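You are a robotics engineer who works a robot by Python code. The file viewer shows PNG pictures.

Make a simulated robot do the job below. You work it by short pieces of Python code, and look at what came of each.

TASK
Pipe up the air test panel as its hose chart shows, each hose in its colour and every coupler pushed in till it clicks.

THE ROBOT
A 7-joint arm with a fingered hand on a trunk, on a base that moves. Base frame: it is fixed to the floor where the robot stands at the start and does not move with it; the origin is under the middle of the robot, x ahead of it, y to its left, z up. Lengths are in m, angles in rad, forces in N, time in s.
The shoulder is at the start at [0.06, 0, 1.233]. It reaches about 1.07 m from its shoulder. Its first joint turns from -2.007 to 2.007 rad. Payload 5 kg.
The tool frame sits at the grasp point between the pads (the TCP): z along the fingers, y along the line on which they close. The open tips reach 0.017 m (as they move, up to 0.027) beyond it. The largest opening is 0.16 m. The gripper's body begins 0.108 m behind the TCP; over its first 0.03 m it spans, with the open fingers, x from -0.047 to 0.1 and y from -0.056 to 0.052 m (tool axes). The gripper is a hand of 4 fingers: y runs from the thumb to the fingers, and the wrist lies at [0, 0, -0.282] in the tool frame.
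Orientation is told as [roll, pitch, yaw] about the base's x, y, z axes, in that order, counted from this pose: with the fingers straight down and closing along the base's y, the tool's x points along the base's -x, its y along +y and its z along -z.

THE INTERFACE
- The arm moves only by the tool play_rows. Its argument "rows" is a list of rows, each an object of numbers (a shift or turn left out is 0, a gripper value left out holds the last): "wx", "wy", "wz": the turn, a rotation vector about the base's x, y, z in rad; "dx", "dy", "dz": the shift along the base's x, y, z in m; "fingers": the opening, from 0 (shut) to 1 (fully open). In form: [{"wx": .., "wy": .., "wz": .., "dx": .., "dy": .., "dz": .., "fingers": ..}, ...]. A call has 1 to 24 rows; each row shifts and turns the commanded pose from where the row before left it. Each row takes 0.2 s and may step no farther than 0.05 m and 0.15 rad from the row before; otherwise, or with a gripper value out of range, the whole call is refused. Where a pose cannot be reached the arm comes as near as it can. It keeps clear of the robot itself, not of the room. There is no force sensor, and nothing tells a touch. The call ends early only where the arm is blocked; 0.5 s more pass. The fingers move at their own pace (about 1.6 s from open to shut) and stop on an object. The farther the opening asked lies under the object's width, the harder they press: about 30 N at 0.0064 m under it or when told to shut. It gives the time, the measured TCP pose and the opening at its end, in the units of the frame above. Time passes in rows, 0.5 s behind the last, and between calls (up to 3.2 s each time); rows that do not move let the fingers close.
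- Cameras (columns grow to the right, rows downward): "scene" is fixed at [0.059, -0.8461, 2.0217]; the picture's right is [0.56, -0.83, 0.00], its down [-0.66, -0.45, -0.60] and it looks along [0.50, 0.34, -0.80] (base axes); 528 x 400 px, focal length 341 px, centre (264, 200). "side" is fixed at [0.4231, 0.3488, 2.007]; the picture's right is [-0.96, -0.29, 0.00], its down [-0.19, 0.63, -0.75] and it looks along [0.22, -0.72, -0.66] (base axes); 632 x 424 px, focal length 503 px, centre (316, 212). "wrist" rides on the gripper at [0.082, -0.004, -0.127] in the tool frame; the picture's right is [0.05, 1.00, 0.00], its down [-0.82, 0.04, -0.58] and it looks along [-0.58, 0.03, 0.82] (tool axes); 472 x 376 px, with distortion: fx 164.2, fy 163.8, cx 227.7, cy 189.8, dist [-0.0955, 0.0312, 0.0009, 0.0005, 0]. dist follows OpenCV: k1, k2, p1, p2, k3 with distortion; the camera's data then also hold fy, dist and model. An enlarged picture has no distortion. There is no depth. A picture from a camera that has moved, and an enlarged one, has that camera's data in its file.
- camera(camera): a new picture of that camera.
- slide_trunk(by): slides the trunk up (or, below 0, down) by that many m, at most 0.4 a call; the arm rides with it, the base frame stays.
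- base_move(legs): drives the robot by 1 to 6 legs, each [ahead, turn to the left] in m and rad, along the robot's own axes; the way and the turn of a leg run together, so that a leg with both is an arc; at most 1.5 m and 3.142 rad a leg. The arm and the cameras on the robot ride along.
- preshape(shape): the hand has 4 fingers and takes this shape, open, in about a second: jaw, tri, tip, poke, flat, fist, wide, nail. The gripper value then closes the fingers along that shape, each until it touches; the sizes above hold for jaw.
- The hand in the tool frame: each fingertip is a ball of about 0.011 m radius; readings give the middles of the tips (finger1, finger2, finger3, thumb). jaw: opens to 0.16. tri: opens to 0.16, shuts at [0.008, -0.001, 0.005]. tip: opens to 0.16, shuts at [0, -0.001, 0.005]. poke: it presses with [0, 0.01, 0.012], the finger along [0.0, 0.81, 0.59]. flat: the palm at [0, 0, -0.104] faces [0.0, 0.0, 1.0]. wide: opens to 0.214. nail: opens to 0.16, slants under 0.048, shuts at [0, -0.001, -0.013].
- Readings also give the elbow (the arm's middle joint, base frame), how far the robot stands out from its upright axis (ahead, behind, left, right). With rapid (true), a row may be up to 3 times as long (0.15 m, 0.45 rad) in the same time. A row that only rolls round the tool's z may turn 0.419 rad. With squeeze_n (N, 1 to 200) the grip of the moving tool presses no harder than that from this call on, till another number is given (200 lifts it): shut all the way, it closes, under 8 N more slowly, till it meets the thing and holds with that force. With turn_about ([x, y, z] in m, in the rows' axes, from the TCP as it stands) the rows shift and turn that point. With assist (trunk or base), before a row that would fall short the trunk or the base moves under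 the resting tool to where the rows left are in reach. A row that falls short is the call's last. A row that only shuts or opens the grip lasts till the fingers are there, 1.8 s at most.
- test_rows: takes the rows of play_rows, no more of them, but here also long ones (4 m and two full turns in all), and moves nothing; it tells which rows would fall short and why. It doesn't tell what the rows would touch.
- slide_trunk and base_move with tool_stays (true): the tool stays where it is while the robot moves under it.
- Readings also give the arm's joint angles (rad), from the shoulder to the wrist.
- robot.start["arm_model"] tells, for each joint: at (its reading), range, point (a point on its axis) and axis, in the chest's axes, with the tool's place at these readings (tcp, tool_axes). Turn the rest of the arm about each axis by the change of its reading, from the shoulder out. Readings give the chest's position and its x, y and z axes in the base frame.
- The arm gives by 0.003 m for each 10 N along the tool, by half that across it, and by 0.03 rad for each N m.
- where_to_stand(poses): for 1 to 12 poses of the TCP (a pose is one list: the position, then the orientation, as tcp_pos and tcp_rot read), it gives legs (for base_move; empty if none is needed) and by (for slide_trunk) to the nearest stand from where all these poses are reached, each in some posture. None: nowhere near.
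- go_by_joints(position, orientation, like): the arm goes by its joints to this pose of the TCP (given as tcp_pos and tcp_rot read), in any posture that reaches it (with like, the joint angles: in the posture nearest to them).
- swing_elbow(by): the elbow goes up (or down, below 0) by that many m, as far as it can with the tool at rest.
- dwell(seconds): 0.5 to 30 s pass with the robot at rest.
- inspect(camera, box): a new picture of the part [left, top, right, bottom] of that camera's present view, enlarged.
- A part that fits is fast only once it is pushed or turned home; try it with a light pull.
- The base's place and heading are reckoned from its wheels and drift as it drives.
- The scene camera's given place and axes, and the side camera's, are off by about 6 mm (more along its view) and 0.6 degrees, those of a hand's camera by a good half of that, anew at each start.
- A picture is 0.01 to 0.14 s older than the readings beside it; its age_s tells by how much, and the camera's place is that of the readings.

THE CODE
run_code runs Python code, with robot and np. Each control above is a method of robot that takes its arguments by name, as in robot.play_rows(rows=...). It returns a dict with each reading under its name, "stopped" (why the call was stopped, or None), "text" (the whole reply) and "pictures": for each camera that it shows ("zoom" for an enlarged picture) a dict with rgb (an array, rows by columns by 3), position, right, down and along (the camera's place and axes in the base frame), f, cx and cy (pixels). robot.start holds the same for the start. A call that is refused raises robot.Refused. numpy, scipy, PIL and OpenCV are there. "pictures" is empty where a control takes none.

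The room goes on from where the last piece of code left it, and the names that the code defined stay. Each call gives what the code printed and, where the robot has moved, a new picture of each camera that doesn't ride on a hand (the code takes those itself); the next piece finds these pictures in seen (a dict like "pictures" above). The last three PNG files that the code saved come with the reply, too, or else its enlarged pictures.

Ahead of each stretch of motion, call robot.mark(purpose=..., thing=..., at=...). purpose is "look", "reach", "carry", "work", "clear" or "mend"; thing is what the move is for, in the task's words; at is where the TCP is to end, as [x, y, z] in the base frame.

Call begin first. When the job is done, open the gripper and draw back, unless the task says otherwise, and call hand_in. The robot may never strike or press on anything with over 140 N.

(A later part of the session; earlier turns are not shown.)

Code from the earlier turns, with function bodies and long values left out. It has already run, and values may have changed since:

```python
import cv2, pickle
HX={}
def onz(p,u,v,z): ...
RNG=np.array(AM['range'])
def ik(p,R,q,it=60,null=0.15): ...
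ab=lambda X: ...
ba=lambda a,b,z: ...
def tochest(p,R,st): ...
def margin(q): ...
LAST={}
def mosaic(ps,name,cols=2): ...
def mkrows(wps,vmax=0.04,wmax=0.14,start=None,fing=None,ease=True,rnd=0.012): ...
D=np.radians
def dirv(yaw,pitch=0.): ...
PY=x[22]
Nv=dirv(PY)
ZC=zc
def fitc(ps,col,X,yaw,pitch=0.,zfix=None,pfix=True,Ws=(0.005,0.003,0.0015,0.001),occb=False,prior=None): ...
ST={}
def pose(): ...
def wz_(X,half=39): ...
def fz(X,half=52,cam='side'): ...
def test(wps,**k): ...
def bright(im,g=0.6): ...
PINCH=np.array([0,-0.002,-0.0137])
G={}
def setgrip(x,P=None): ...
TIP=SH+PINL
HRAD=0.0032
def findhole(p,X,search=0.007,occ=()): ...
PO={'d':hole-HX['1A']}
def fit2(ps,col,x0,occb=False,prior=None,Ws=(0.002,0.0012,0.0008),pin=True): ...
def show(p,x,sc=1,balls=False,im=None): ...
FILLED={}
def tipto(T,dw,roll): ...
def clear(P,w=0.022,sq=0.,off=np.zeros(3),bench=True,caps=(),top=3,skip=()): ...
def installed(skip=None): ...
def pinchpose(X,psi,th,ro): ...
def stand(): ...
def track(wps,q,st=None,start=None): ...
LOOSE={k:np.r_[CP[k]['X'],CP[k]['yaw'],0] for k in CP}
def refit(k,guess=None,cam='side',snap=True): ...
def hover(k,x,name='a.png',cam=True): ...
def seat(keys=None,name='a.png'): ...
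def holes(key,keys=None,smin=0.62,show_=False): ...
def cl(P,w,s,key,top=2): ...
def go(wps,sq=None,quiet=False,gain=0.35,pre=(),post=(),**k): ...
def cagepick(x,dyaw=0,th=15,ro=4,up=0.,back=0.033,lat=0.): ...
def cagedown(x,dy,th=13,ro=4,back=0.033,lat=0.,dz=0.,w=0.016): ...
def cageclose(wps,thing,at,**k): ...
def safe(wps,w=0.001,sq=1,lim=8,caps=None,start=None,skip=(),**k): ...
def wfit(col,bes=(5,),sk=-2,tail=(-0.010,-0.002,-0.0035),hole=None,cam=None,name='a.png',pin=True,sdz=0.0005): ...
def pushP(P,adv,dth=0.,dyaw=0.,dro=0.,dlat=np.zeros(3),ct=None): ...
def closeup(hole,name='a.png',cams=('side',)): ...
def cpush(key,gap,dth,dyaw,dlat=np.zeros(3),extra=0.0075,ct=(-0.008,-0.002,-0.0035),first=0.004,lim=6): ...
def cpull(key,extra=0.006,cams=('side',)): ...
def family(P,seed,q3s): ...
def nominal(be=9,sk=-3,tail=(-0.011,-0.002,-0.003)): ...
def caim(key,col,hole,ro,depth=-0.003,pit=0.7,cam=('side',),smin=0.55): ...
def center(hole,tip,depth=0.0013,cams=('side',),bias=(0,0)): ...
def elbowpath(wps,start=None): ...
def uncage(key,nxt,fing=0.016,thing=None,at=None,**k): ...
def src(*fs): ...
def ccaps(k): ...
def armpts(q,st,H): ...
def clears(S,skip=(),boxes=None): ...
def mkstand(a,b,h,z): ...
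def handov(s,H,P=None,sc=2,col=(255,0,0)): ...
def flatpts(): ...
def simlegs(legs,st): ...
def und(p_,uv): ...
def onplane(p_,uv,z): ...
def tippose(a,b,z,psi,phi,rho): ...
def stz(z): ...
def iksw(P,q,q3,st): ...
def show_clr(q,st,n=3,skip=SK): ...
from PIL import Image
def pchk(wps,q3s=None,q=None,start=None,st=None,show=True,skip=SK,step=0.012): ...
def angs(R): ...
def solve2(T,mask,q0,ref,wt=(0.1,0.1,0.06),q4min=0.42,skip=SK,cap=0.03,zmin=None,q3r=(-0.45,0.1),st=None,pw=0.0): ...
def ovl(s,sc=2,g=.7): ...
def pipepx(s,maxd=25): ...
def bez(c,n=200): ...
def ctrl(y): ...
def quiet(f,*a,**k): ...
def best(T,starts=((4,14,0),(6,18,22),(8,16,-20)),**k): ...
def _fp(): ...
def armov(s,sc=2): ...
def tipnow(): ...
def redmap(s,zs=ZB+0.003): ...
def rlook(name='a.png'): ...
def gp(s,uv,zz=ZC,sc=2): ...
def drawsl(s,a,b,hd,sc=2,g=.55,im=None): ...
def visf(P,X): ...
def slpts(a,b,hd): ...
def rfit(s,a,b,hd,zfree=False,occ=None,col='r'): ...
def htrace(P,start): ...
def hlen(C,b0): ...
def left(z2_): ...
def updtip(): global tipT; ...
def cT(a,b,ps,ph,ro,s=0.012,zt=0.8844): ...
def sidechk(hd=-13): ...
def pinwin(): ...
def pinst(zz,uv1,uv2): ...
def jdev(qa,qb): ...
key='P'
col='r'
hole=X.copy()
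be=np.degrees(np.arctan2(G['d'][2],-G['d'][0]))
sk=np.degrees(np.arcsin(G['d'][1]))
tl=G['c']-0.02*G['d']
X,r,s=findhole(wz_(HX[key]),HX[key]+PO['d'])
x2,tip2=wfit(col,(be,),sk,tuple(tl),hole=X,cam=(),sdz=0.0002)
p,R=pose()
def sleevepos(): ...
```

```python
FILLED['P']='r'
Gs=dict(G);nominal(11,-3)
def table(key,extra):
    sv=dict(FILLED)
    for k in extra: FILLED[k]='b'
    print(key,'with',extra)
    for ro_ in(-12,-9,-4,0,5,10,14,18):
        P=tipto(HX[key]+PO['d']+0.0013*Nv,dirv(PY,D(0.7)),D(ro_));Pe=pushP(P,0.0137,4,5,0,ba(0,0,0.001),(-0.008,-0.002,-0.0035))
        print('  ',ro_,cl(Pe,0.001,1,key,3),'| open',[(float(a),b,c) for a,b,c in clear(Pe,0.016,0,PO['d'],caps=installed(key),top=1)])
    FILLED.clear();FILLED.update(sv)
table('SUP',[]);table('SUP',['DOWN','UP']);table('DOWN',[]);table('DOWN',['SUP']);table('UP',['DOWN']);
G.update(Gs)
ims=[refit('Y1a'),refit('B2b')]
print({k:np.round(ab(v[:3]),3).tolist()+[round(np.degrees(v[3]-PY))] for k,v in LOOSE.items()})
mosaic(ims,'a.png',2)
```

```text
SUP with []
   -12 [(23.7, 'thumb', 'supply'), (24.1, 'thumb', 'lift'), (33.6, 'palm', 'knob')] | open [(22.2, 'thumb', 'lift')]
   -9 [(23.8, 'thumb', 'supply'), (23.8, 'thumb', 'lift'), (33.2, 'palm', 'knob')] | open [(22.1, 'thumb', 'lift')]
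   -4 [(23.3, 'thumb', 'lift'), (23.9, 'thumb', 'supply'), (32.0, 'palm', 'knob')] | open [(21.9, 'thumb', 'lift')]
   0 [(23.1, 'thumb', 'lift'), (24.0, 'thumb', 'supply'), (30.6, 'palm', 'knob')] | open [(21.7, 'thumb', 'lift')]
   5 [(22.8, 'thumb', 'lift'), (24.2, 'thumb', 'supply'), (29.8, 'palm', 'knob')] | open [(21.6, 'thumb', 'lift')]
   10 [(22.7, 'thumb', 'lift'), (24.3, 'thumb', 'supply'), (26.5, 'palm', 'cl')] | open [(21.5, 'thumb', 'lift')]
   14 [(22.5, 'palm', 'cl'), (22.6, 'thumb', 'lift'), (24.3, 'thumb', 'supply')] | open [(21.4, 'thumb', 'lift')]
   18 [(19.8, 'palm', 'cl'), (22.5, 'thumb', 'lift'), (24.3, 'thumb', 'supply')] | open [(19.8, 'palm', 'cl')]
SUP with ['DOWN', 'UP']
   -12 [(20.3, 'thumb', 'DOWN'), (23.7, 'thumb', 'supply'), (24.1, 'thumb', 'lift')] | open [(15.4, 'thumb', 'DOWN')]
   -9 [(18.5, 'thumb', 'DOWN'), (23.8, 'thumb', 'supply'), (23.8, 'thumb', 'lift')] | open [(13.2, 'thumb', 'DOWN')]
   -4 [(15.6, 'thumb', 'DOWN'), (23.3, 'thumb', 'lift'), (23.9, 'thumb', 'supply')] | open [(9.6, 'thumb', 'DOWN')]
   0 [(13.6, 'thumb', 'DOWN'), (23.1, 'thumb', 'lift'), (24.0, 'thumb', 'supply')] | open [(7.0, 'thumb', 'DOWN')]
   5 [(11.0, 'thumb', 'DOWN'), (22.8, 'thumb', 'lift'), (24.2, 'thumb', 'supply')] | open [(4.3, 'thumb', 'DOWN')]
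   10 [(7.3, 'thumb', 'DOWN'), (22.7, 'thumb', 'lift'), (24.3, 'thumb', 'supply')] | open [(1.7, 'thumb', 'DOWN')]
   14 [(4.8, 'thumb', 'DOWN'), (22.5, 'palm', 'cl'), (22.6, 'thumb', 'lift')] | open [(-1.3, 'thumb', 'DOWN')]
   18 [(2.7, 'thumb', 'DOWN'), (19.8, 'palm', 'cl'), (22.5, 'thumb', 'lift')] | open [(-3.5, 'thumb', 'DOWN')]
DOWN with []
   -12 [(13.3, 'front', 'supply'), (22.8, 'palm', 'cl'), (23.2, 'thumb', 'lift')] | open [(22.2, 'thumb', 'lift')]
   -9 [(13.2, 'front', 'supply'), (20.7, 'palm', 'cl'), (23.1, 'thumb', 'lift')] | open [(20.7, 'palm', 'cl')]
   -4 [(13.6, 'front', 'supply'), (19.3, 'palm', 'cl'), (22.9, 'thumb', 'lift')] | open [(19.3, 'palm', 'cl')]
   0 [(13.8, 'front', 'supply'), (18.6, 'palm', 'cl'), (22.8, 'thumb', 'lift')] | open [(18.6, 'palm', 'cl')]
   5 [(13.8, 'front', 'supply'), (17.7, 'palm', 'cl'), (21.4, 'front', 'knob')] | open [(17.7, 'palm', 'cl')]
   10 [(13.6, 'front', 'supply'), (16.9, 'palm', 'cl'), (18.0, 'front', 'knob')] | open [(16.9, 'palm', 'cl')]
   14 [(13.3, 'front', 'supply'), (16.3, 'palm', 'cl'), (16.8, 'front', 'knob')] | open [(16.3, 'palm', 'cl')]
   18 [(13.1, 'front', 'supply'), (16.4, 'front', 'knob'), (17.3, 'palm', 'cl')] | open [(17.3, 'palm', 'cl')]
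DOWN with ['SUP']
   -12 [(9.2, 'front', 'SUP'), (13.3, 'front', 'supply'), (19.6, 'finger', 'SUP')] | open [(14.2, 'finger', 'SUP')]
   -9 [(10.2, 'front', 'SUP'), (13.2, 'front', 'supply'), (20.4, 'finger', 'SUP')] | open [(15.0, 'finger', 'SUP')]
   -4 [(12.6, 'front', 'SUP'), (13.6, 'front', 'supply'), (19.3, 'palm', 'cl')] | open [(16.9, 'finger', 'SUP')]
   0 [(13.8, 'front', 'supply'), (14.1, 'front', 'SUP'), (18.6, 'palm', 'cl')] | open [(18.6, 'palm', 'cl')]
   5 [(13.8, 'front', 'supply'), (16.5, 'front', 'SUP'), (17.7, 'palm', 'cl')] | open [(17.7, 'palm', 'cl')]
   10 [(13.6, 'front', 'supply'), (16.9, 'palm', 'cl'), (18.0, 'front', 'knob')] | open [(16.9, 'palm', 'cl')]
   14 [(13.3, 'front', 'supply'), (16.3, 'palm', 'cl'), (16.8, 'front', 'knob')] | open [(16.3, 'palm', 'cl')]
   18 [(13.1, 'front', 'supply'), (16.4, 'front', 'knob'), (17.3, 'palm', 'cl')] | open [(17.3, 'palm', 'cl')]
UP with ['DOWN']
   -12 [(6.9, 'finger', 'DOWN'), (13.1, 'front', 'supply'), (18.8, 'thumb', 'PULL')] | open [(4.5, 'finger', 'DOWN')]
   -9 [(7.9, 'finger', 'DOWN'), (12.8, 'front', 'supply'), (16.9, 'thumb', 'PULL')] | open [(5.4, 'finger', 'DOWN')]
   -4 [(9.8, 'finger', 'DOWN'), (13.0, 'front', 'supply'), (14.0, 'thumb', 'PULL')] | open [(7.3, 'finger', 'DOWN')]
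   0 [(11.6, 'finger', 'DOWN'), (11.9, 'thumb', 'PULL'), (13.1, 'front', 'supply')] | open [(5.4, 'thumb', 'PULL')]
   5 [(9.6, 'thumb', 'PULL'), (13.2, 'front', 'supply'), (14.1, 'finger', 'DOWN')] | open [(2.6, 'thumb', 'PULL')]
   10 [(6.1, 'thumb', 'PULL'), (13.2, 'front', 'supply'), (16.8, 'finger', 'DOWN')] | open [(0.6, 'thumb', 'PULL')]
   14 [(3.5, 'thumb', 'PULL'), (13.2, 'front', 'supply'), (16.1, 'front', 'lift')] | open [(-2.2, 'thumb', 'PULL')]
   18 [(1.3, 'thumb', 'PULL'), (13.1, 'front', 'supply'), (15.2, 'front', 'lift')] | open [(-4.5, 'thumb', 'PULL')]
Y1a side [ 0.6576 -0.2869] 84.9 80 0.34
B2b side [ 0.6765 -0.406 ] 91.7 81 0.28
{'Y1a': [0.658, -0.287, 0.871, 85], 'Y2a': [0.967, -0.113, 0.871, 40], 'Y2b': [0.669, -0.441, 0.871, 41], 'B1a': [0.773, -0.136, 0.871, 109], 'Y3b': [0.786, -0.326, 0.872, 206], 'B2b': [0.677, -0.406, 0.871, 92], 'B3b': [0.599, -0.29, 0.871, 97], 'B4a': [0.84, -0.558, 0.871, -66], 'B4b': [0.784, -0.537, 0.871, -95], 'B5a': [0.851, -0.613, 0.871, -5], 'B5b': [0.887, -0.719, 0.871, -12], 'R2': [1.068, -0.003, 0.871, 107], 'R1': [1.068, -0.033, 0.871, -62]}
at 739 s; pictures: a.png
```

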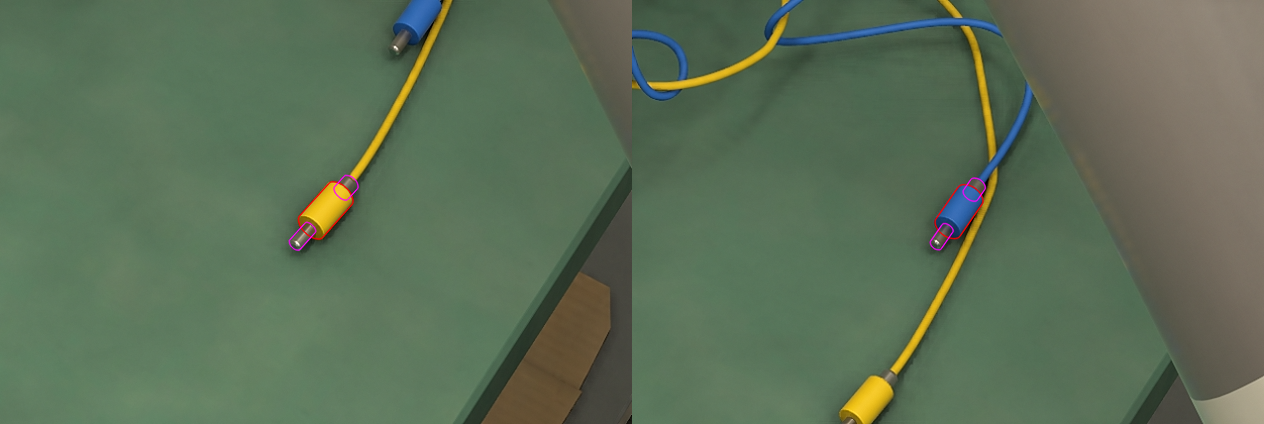

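```python
print({k:np.round(ab(v),3).tolist() for k,v in HX.items()})
k='Y1a';x=LOOSE[k].copy();x[:3]+=PO['d']
p,R=pose()
H=cagepick(x,0,12,4,0.05,0.031)
W=[pinchpose(ba(0.87,-0.225,0.985),12,15,-6)+(0.02,),pinchpose(ba(0.76,-0.27,0.975),48,13,0)+(0.03,),H+(0.025,)]
E=elbowpath(W);print(E.round(2)[::3])
print(safe([(p-0.022*R[:,2]-0.002*Nv,R,0.012)]+W,w=0.016,sq=0,caps=installed('P')))
Gs=dict(G);nominal(11,-2)
Pn=cagepick(x,0,12,4,0.0,0.031)
W2=[H,Pn,pinchpose(ba(0.70,-0.30,0.96),70,12,4),pinchpose(ba(0.80,-0.26,1.05),30,12,8),tipto(HX['DOWN']+PO['d']-0.018*Nv,dirv(PY,D(1.5)),D(10)),tipto(HX['DOWN']+PO['d']+0.012*Nv,dirv(PY+D(5),D(5)),D(10))]
print(track(W+W2,np.array(LAST['joint angles']),start=pose()));G.update(Gs)
print(test(W+W2[1:],vmax=0.4,wmax=1.0)['text'][:600])
pa=fz(ba(0.80,-0.45,0.9),170,'scene');Image.fromarray(cv2.resize(bright(pa['rgb'],.8),None,fx=2.5,fy=2.5,interpolation=cv2.INTER_CUBIC)).save('a.png')
```

```text
{'SUP': [0.966, -0.173, 1.067], 'DOWN': [0.966, -0.242, 1.067], 'UP': [0.966, -0.293, 1.067], 'PULL': [0.966, -0.36, 1.067], 'OPEN': [0.966, -0.43, 1.067], 'SHUT': [0.966, -0.485, 1.067], 'PUSH': [0.966, -0.557, 1.067], 'FREE': [0.966, -0.63, 1.067], 'GRIP': [0.966, -0.688, 1.067], 'P': [0.966, -0.22, 0.948], '1A': [0.966, -0.28, 0.948], '1B': [0.966, -0.33, 0.948], '2A': [0.966, -0.39, 0.948], '2B': [0.966, -0.44, 0.948], '3A': [0.966, -0.5, 0.948], '3B': [0.966, -0.55, 0.948], '4A': [0.966, -0.61, 0.948], '5A': [0.966, -0.67, 0.948]}
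elbow b min -0.441 end [ 0.29 -0.44  1.29]
[[ 0.53 -0.13  1.48]
 [ 0.48 -0.17  1.5 ]
 [ 0.44 -0.22  1.5 ]
 [ 0.39 -0.3   1.47]
 [ 0.32 -0.41  1.36]]
clear 41 [(16.5, 0, 'thumb', '1A'), (29.7, 0, 'palm', 'lift'), (30.9, 0, 'thumb', 'terminal'), (51.1, 40, 'thumb', 'bench')]
track [ 1.77  1.21  1.43  2.09 -1.52  1.51 -3.  ] (np.float64(0.0806), np.float64(0.0), np.float64(0.21))
16 rows: would fall short: row 14, 15, 16 (row 14: joint 7 at its end (1 is at the shoulder); short by 0.008 m and 0.052 rad; another posture of the arm reaches the last pose; with assist the robot looks for a place from which the rows are in reach)
False
(array([ 1.2101,  0.8856,  1.2613,  1.5923, -1.0272,  1.204 , -1.8792]), np.float64(0.0801), np.float64(0.0), np.float64(0.22))
16 rows: would fall short: row 13, 14 (row 13: joint 7 at its end (1 is at the shoulder); short by 0.026 m and 0.14 rad; another posture of the arm reaches the last pose; with assist the robot looks for a place from which the rows are in reach)
would fall short: row 13, 14 (row 13: joint 7 at its end (1 is at the shoulder); short by 0.026 m and 0.14 rad; another posture of the arm reaches the last pose; with assist the robot looks for a place from which the rows are in reach)
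fingertips at the last pose, as now bent (base frame): [[0.819, -0.402, 1.065], [0.828, -0.504, 1.067], [0.875, -0.414, 1.082], [0.825, -0.524, 1.065]]
at 739 s; pictures: scene, side, a.png
```

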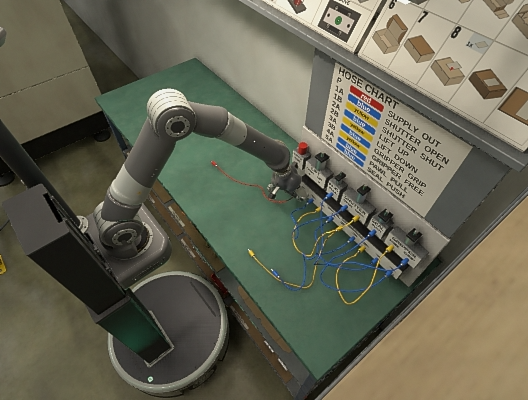

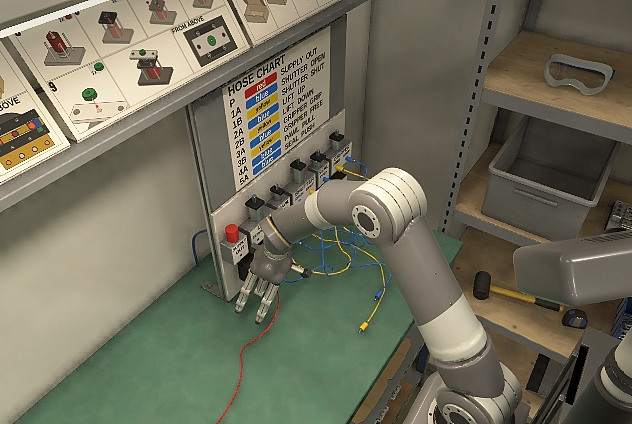

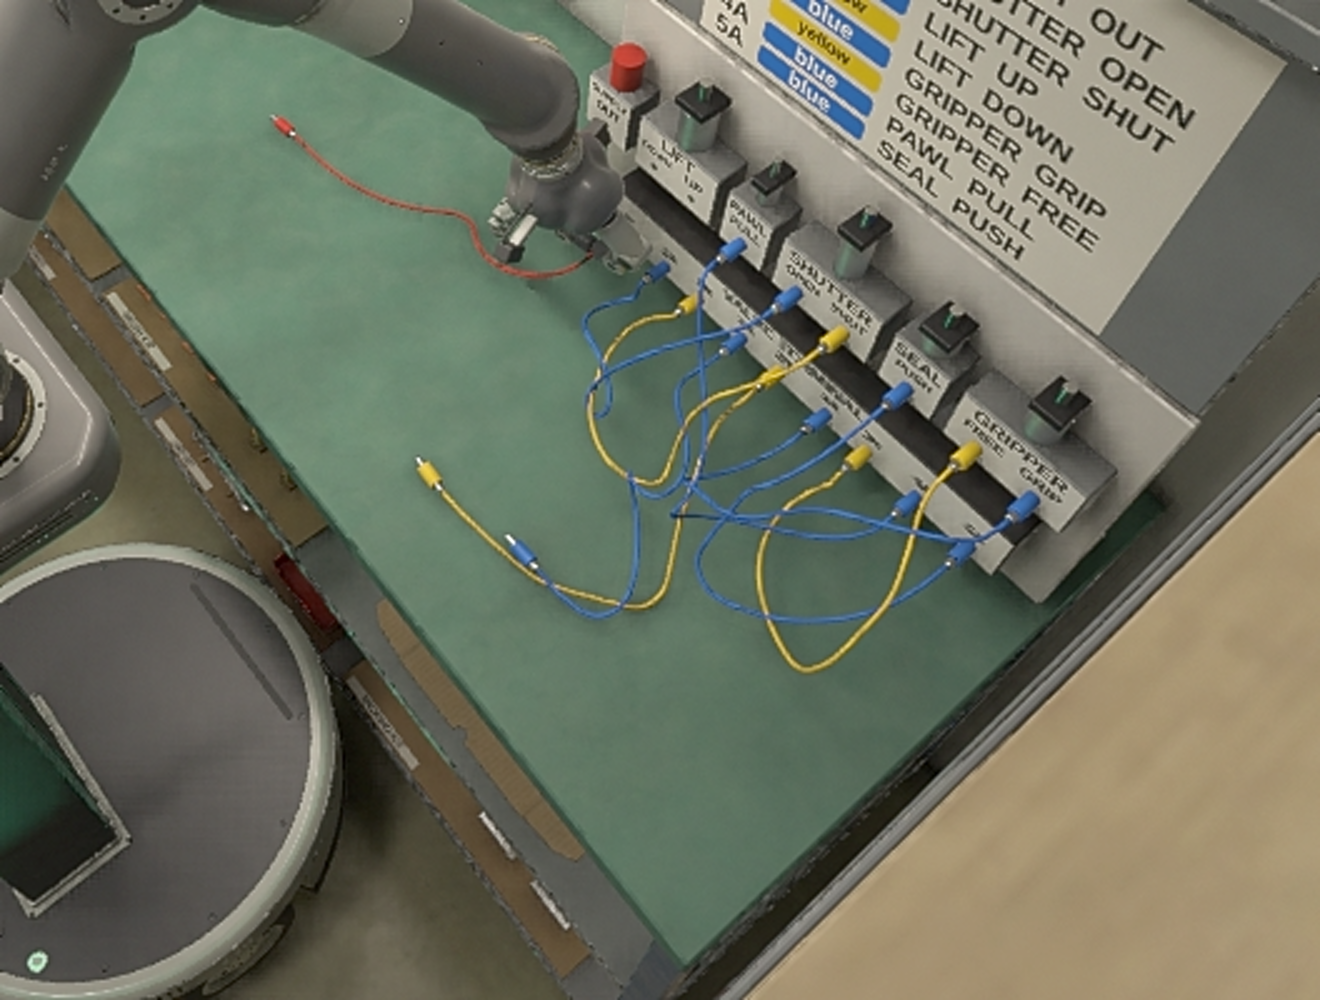

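```python
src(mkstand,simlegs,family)
print(stand(),PY,ab(np.r_[stand()[:2],0]),RNG.round(2).T)
ims=[refit('R2',(0.80,0.27,115),cam='scene')];mosaic(ims,'a.png',1)
```

```text
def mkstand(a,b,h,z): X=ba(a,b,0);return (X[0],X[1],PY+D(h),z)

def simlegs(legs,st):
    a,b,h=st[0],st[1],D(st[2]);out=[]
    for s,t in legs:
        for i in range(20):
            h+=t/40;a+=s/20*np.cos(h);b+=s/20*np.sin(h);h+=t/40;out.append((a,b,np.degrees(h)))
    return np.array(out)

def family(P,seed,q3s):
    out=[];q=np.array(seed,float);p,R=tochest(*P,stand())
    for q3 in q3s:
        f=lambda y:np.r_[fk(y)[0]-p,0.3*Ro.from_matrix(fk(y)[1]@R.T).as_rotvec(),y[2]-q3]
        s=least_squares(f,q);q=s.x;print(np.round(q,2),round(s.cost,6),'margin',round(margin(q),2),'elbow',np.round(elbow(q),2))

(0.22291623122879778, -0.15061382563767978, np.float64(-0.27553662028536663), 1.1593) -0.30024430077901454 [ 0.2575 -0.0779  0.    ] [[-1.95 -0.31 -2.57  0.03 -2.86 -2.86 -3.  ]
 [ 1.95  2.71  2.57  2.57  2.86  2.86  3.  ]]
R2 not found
at 739 s; pictures: a.png
```

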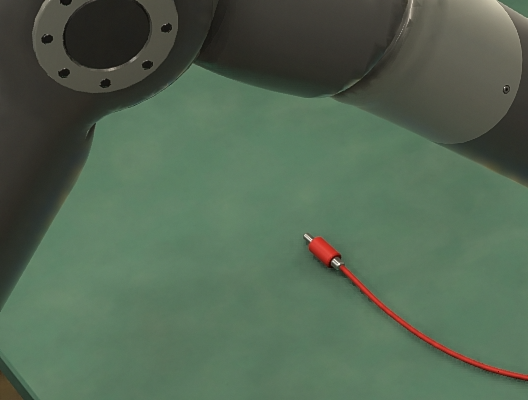

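```python
pa=fz(ba(0.80,0.27,ZC),44,'scene');c=onz(pa,(323,252),ZC) if 0 else None
import inspect as _i
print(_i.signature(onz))
d_=np.array(pa['along'])+np.array(pa['right'])*(323-pa['cx'])/pa['f']+np.array(pa['down'])*(252-pa['cy'])/pa['f'];o_=np.array(pa['position']);c=o_+d_*(ZC-o_[2])/d_[2];print(ab(c))
ims=[refit('R2',(ab(c)[0],ab(c)[1],100),cam='scene',snap=False)];mosaic(ims,'a.png',1)
q0=np.array(LAST['joint angles']);Gs=dict(G);nominal(11,-2)
def job(k,key,ro_,x=None):
    x=LOOSE[k].copy() if x is None else x;X=ab(x[:3]);yw=np.degrees(x[3]-PY);T=ab(HX[key])
    mid=pinchpose(ba((X[0]+0.86)/2,(X[1]+T[1])/2,1.0),yw/2,12,4)
    return [mid,cagepick(x,0,12,4,0.05,0.031),cagepick(x,0,12,4,0.0,0.031),cagepick(x,0,12,4,0.03,0.031),mid,tipto(HX[key]-0.018*Nv,dirv(PY,D(1.5)),D(ro_)),tipto(HX[key]+0.012*Nv,dirv(PY+D(5),D(5)),D(ro_))]
def evalst(st,k,key,ro_):
    Wj=job(k,key,ro_);P0=tipto(HX['P']-0.05*Nv,dirv(PY,0),0)
    q,e=ik(*tochest(*P0,st),q0,it=60,null=0.05)
    _,ps=mkrows([w[:2] for w in Wj],start=P0,vmax=0.03,wmax=0.1,ease=False);qs=[];em=0
    for p,R in ps:
        q,e=ik(*tochest(p,R,st),q,it=14,null=0.05);qs.append(q);em=max(em,e)
    qs=np.array(qs);return round(em,3),round(min(margin(x) for x in qs),2),round(qs[:,6].min(),2)
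print('R2 here',evalst(stand(),'R2','SUP',10))
for a_,b_,z_ in[(0.2575,-0.078,1.233),(0.2575,-0.078,1.30),(0.15,-0.078,1.16),(0.15,-0.078,1.233),(0.05,-0.078,1.16),(0.05,-0.078,1.233),(0.15,-0.2,1.233),(0.15,-0.3,1.233),(0.2,-0.3,1.233),(0.15,-0.4,1.233)]:
    st=mkstand(a_,b_,1.4,z_);print((a_,b_,z_),evalst(st,'Y1a','DOWN',10),evalst(st,'B2b','UP',-2),evalst(st,'R2','SUP',-9))
G.update(Gs)
```

```text
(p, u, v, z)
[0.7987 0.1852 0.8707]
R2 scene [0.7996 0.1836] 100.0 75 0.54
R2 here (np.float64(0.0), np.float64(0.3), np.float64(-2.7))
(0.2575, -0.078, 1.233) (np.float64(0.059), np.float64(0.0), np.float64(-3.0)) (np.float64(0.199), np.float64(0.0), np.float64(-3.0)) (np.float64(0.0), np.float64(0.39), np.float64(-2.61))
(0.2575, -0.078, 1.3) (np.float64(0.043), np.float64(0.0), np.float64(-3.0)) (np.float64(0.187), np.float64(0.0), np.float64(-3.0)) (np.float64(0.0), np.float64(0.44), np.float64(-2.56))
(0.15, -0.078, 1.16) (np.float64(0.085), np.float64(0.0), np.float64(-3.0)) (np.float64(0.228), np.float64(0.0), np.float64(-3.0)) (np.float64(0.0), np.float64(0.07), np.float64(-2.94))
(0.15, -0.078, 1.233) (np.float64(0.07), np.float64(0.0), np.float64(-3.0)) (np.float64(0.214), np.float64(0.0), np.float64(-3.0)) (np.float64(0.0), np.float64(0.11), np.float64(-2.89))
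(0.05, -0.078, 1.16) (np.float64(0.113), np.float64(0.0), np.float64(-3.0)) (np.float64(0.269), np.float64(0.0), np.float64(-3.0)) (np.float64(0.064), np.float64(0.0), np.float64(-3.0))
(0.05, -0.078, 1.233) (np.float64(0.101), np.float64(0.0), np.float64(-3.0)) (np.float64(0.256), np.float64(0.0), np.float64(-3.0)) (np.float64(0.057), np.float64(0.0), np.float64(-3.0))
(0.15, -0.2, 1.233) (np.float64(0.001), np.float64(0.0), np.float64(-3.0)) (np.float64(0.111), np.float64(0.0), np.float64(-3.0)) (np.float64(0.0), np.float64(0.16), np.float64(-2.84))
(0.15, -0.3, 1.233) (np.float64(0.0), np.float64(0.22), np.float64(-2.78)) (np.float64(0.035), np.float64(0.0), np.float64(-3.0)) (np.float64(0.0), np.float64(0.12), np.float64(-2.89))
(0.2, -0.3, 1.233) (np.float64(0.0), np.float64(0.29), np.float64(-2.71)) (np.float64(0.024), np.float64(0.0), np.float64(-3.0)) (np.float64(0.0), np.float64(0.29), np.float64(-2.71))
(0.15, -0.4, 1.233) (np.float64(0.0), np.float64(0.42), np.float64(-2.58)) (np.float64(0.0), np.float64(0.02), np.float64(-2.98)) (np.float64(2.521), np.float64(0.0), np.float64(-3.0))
at 739 s; pictures: a.png
```

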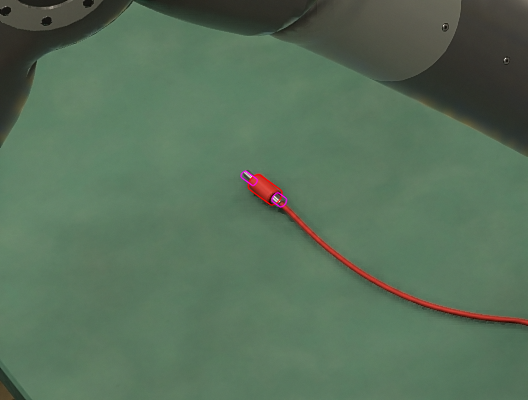

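```python
k='R2';x=LOOSE[k].copy();x[:3]+=PO['d']*[1,1,0]
H=cagepick(x,0,12,4,0.05,0.031)
W=[pinchpose(ba(0.885,-0.19,0.99),15,15,-6)+(0.02,),pinchpose(ba(0.83,-0.03,0.985),55,13,0)+(0.035,),H+(0.03,)]
E=elbowpath(W)
ok=uncage('P',W,thing='free end of the red hose',at=cagepick(x,0,12,4,0,0.031)[0]);print(ok)
if ok:
    seat(['P'],'b.png')
    x,im=hover(k,x);mosaic([im],'a.png',1)
```

```text
elbow b min -0.18 end [ 0.62 -0.16  1.39]
clear 54 [(16.6, 0, 'thumb', '1A'), (29.7, 0, 'palm', 'lift'), (30.9, 0, 'thumb', 'terminal'), (44.7, 4, 'palm', 'supply')]
track [ 0.42  0.9   1.    1.81 -0.94  1.04 -2.73] (np.float64(0.0), np.float64(0.27), np.float64(0.1))
17 rows: every row is in reach
rows 16 t 743.9 at [0.8021 0.1566 0.9111] dev mm [-1.5 -1.4 -0.6] [0.002 0.003 0.002] w 0.0154 q [0.291, 0.777, 0.799, 1.813, -0.681, 0.939, -2.873]
True
P [(-0.2, 77, 0.35), (-0.2, 77, 0.35), None]
hover fit [0.8002 0.1899 0.8688] 96.5 76 0.58 shift [-0.5  4.6 -1.9]
at 744 s; pictures: scene, side, b.png, a.png
```

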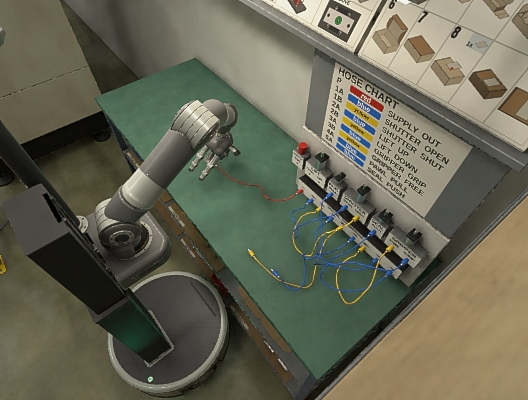

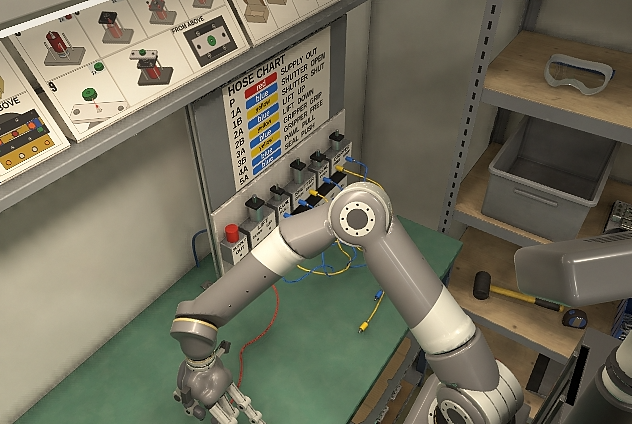

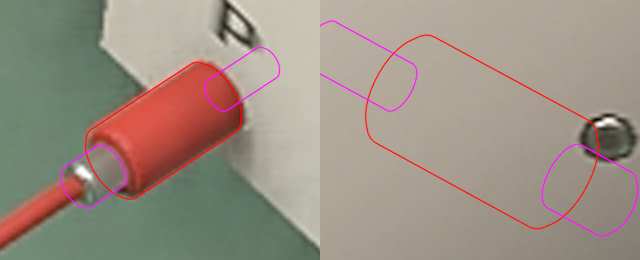

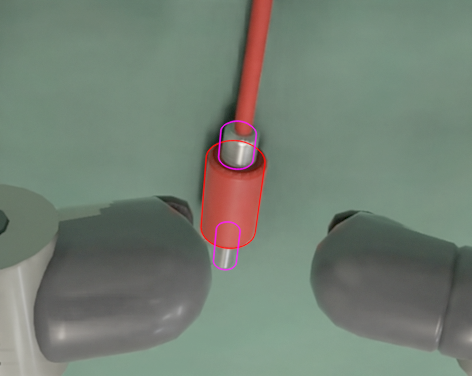

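```python
r=test([cagepick(x,0,12,4,0.014,0.031),cagepick(x,0,12,4,-0.002,0.031)])
if 'every row' in r['text']: cagedown(x,0,12,4,back=0.031,dz=-0.002)
```

```text
2 rows: every row is in reach
rows 8 t 745.6 at [0.8004 0.1616 0.8593] dev mm [1.4 1.3 0.9] [-0.003  0.001  0.001] w 0.0155 q [0.23, 0.852, 0.728, 1.817, -0.7, 0.817, -2.744]
[[-0.0004, 0.0189, -0.0122], [0.0002, -0.0206, -0.0147]]
at 746 s; pictures: scene, side, a.png
```

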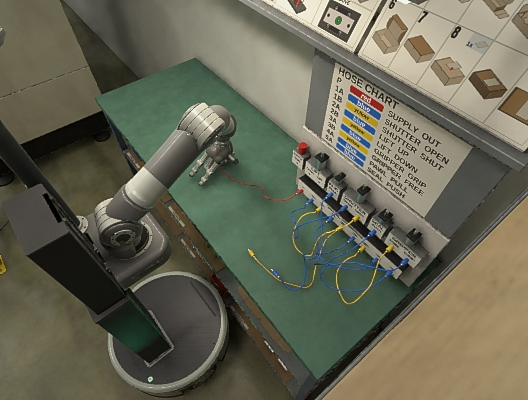

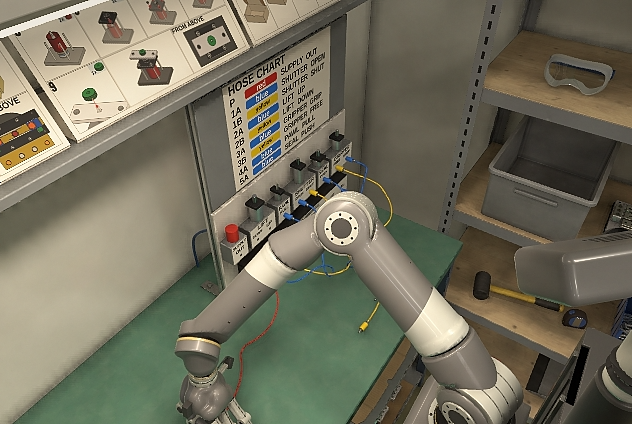

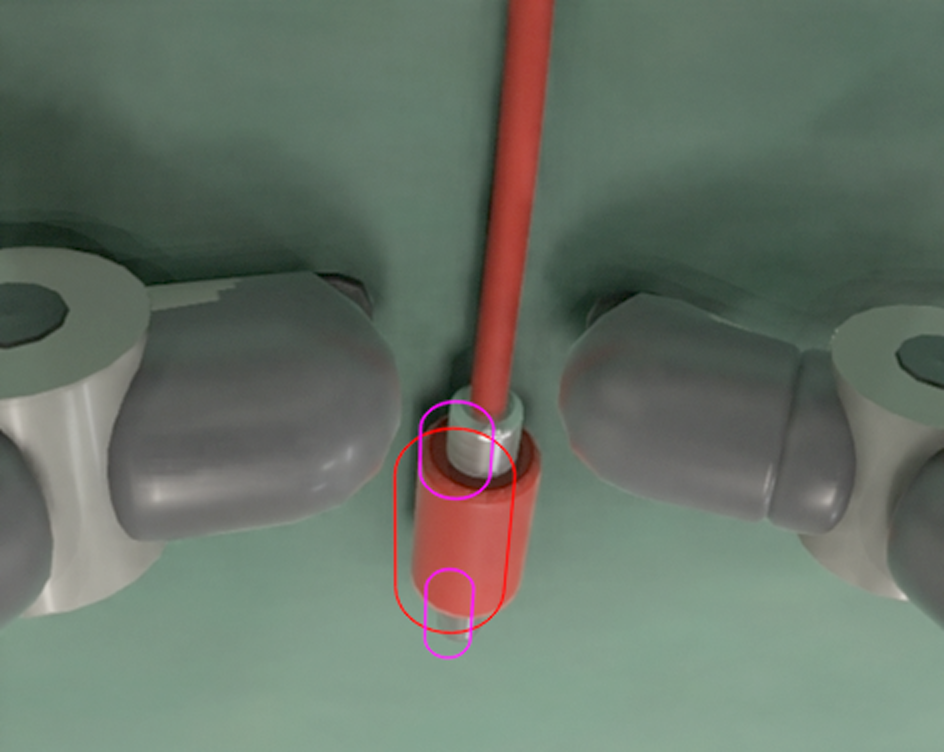

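```python
p,R=pose();q=wz_(x[:3],36)
for zp,sg in((0.8687,0.0002),(0.8687,0.01)):
    y,n,e=fitc([q],'r',x[:3]+ba(-0.002,-0.002,0),x[3],zfix=None,occb=True,prior=lambda y:[(y[2]-zp)/sg])
    y,info=fit2([q],'r',y,True,prior=lambda y:[(y[2]-zp)/sg,y[4]/0.02],Ws=(0.0012,0.0008),pin=True)
    dt=R.T@dirv(y[3],y[4]);cc=R.T@(y[:3]-p)
    print(ab(y[:3]).round(4),round(np.degrees(y[3]-PY),1),info,'tail',np.round(1000*(cc-0.02*dt),1),'skew',round(np.degrees(np.arcsin(dt[1])),1),'beta',round(np.degrees(np.arctan2(dt[2],-dt[0])),1))
print(PINCH)
mosaic([bright(show(q,y,2),.6)],'a.png',1)
```

```text
[0.798  0.1872 0.8683] 94.4 {'s': (72, 0.3), 'p': (27, 0.3), 't': (18, 0.4)} tail [-7.5  0.9 -7.9] skew -2.1 beta 12.7
[0.7979 0.1877 0.8679] 94.3 {'s': (72, 0.4), 'p': (27, 0.3), 't': (18, 0.2)} tail [-7.9  0.9 -7.3] skew -2.3 beta 12.5
[ 0.     -0.002  -0.0137]
at 746 s; pictures: a.png
```

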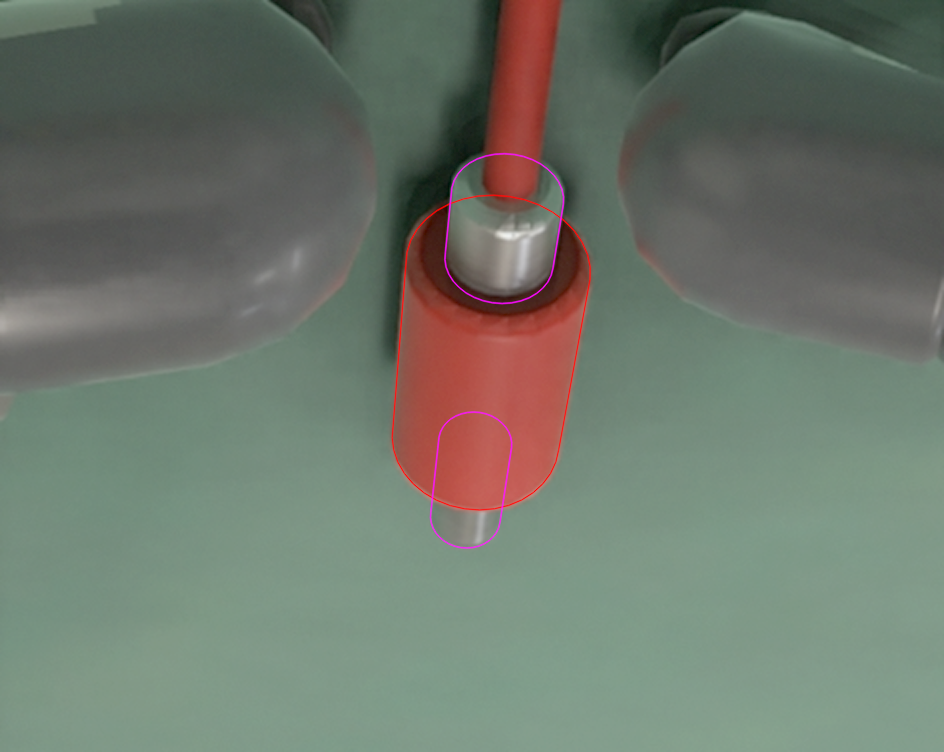

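```python
key='SUP';col='r';ro=10;nominal(11,-2)
p,R=pose();d=dirv(y[3]);sh=-0.0023*d+0.0016*np.cross([0,0,1],d)
P0=(p+sh,R)
W=[(P0[0]+[0,0,0.014],R,0.007),pinchpose(ba(0.795,0.125,0.94),72,12,4),pinchpose(ba(0.81,0.02,1.01),35,12,7),pinchpose(ba(0.86,-0.12,1.065),8,12,10),tipto(HX[key]+PO['d']-0.018*Nv,dirv(PY,D(1.5)),D(ro))+(0.014,)]
elbowpath(W);ok=safe(W,vmax=0.03,skip=('thumb','finger','rear','front'));print(ok,cl(W[-1][:2],0.001,1,key,3))
if ok:
    go([P0+(0.003,)],gain=0,ease=False,fing=0.016)
    cageclose(W,'red hose to SUPPLY OUT',W[-1][0],vmax=0.03,post=[{}])
    hole=holes(key,'self');x,tip=wfit(col,(4,9,14,19),hole=hole,cam=('scene','side'),tail=(-0.011,-0.002,-0.003),sdz=0.0002)
```

```text
elbow b min -0.248 end [ 0.47 -0.25  1.47]
clear 57 [(54.4, 56, 'palm', 'knob'), (55.8, 56, 'palm', 'cl'), (55.9, 56, 'front', 'knob'), (66.1, 54, 'thumb', 'supply')]
track [ 1.02  0.56  0.96  1.74 -0.59  1.02 -1.84] (np.float64(0.0), np.float64(0.31), np.float64(0.11))
21 rows: every row is in reach
True [(54.4, 'palm', 'knob'), (55.8, 'palm', 'cl'), (55.9, 'front', 'knob')]
rows 1 t 746.2 at [0.799  0.1592 0.8593] dev mm [0.4 1.5 1.3] [-0.003 -0.002  0.002] w 0.017 q [0.236, 0.848, 0.728, 1.827, -0.7, 0.812, -2.744]
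rows 22 t 752.2 at [ 0.8952 -0.1684  1.0587] dev mm [0.2 1.2 0.2] [0.001 0.001 0.   ] w 0.0 q [0.719, 0.431, 0.543, 1.747, -0.258, 0.983, -2.066]
[[0.0301, 0.0934, 0.0047], [-0.0002, 0.0071, -0.0115], [-0.0298, 0.0939, 0.0052], [0.0002, -0.0124, -0.0128]]
holes [('DOWN', 0.7), ('UP', 0.03), ('SUP', 0.98)] err 0.01 off [ 1.3  0.7 -2.4]
4 -> 10.3 {'s': (47, 0.4), 'p': (28, 0.2), 't': (9, 2.4)}
9 -> 10.7 {'s': (47, 0.6), 'p': (27, 0.5), 't': (8, 7.4)}
14 -> 10.3 {'s': (47, 0.5), 'p': (29, 0.2), 't': (8, 2.8)}
19 -> 10.5 {'s': (47, 0.4), 'p': (29, 0.3), 't': (8, 2.2)}
tail [-12.1  -3.6  -3.1] beta 10.3 skew -8.3 | yaw -6.4 pitch 1.0 tip from hole [-17.3  -5.3  -0.6]
at 753 s; pictures: scene, side, a.png
```

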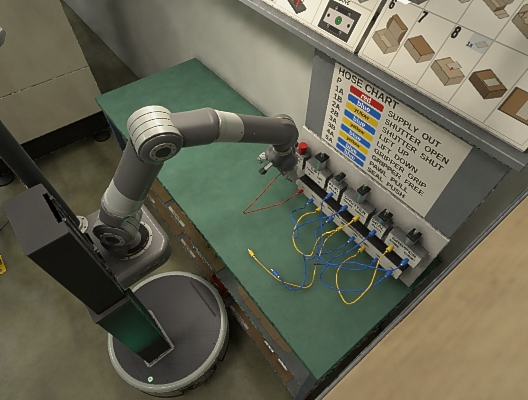

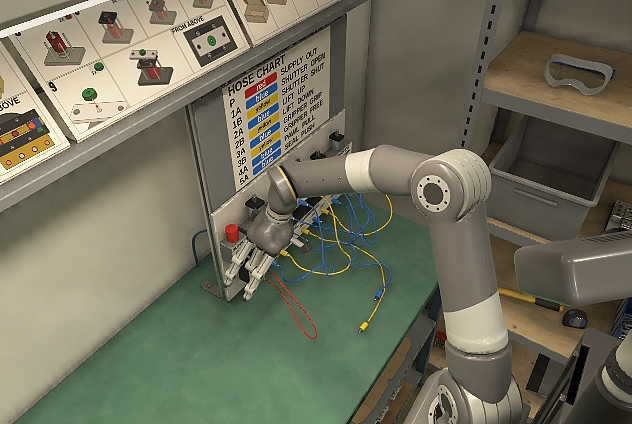

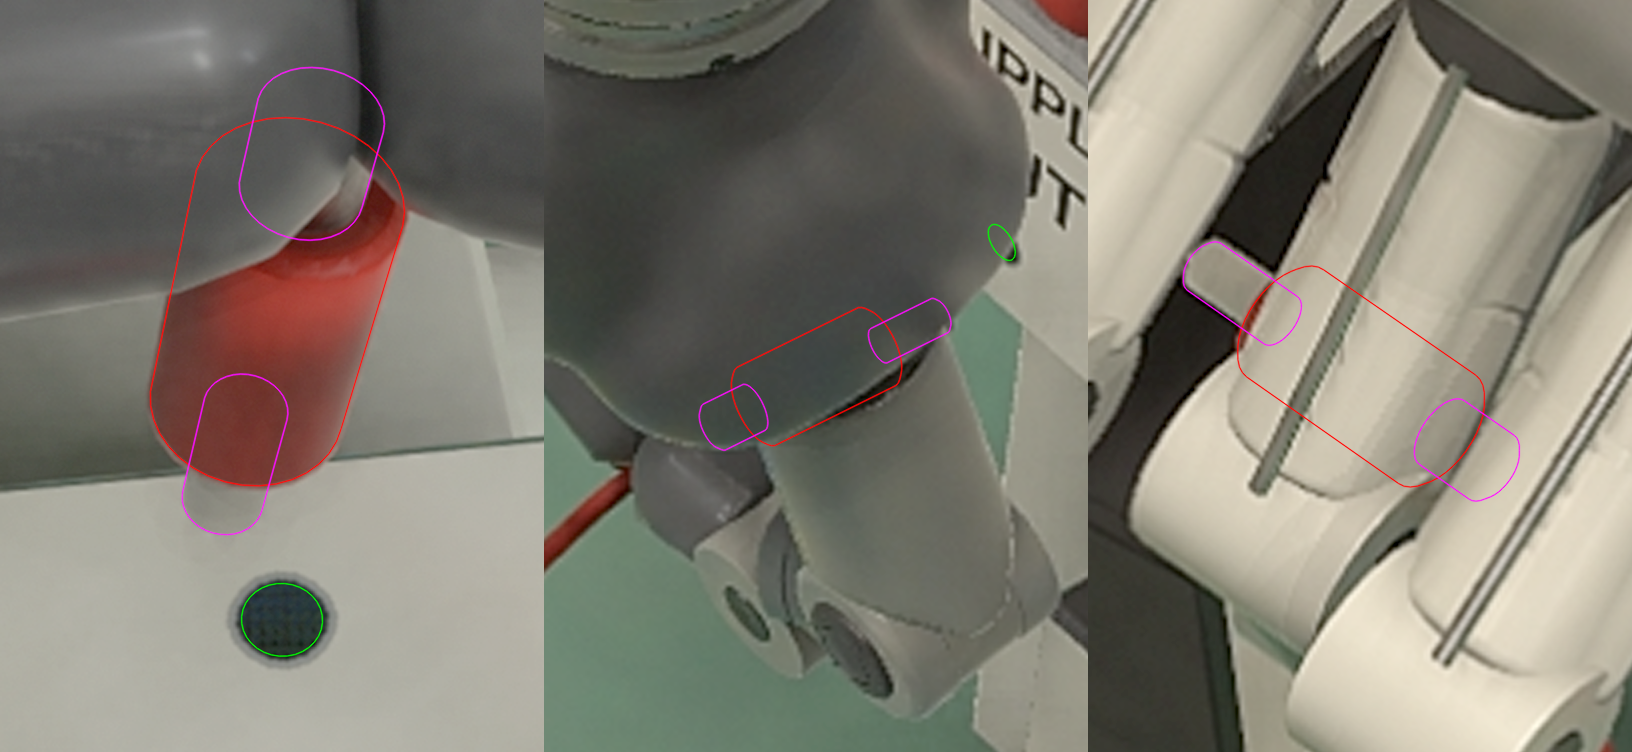

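```python
setgrip(x);x,hole,tip=caim(key,col,hole,ro,cam=('side',),smin=0.5)
```

```text
[(37.5, 'palm', 'knob'), (37.6, 'palm', 'cl')]
rows 5 t 754.0 at [ 0.9089 -0.1692  1.0596] dev mm [-0.6  0.  -0.8] [-0.002 -0.002  0.002] w 0.0 q [0.716, 0.485, 0.559, 1.674, -0.305, 1.045, -2.176]
holes [('DOWN', 0.26), ('UP', 0.98), ('SUP', 0.67)] err 0.04 off [ 0.1  1.3 -0.1]
10.308531545636479 -> 9.7 {'s': (54, 0.5), 'p': (26, 0.1), 't': (9, 3.2)}
tail [-11.6  -3.6  -3.1] beta 9.7 skew -8.4 | yaw -0.2 pitch 1.3 tip from hole [-2.3 -0.7 -1.9]
at 754 s; pictures: scene, side, a.png
```

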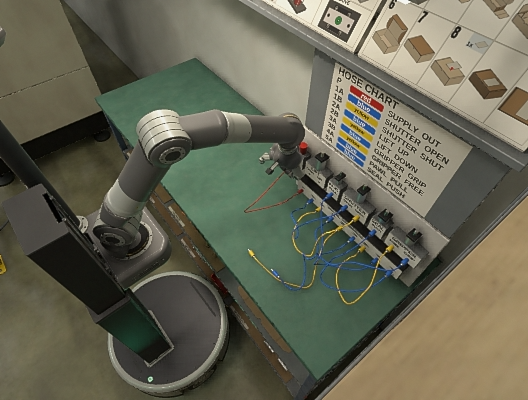

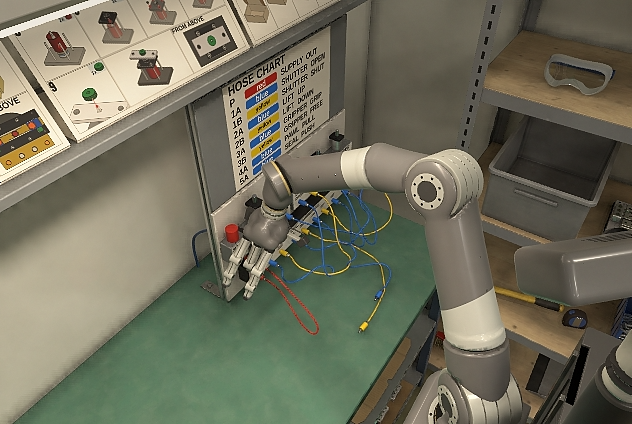

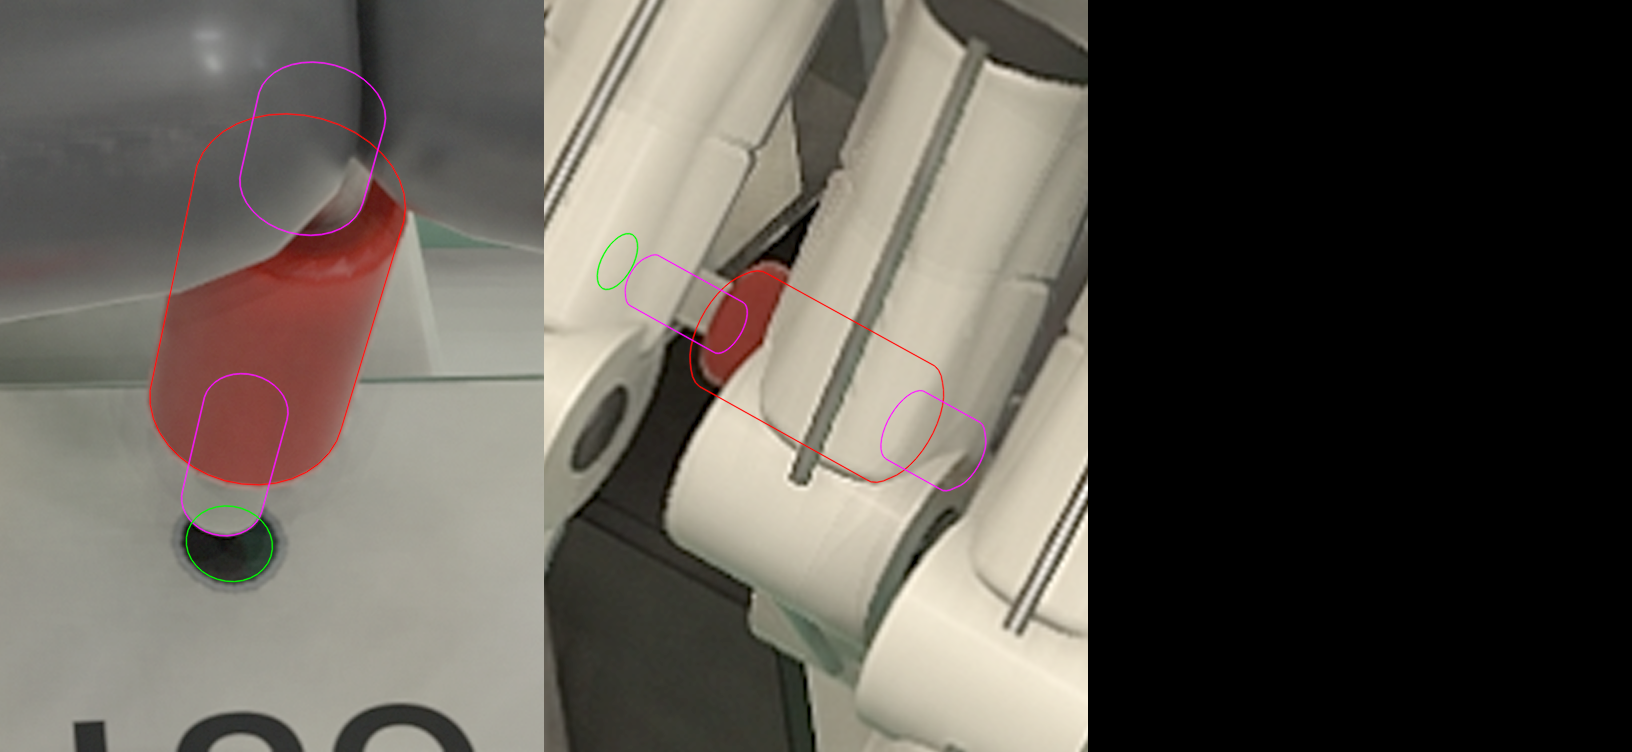

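```python
v=hole-np.array(ST['w']['position']);v/=v@Nv;hole=hole+0.0008*v;PO['d']=hole-HX[key];print(np.round(1000*ab(PO['d']),1),np.round(1000*ab(tip-hole),1))
setgrip(x);center(hole,tip)
```

```text
[ 0.9  1.4 -0.6] [-3.1 -0.9 -1.4]
rows 4 t 755.3 at [ 0.9133 -0.1683  1.061 ] dev mm [ 0.5  0.4 -1.2] [-0.003 -0.002  0.   ] w 0.0 q [0.707, 0.494, 0.555, 1.658, -0.312, 1.054, -2.171]
at 755 s; pictures: scene, side, a.png
```

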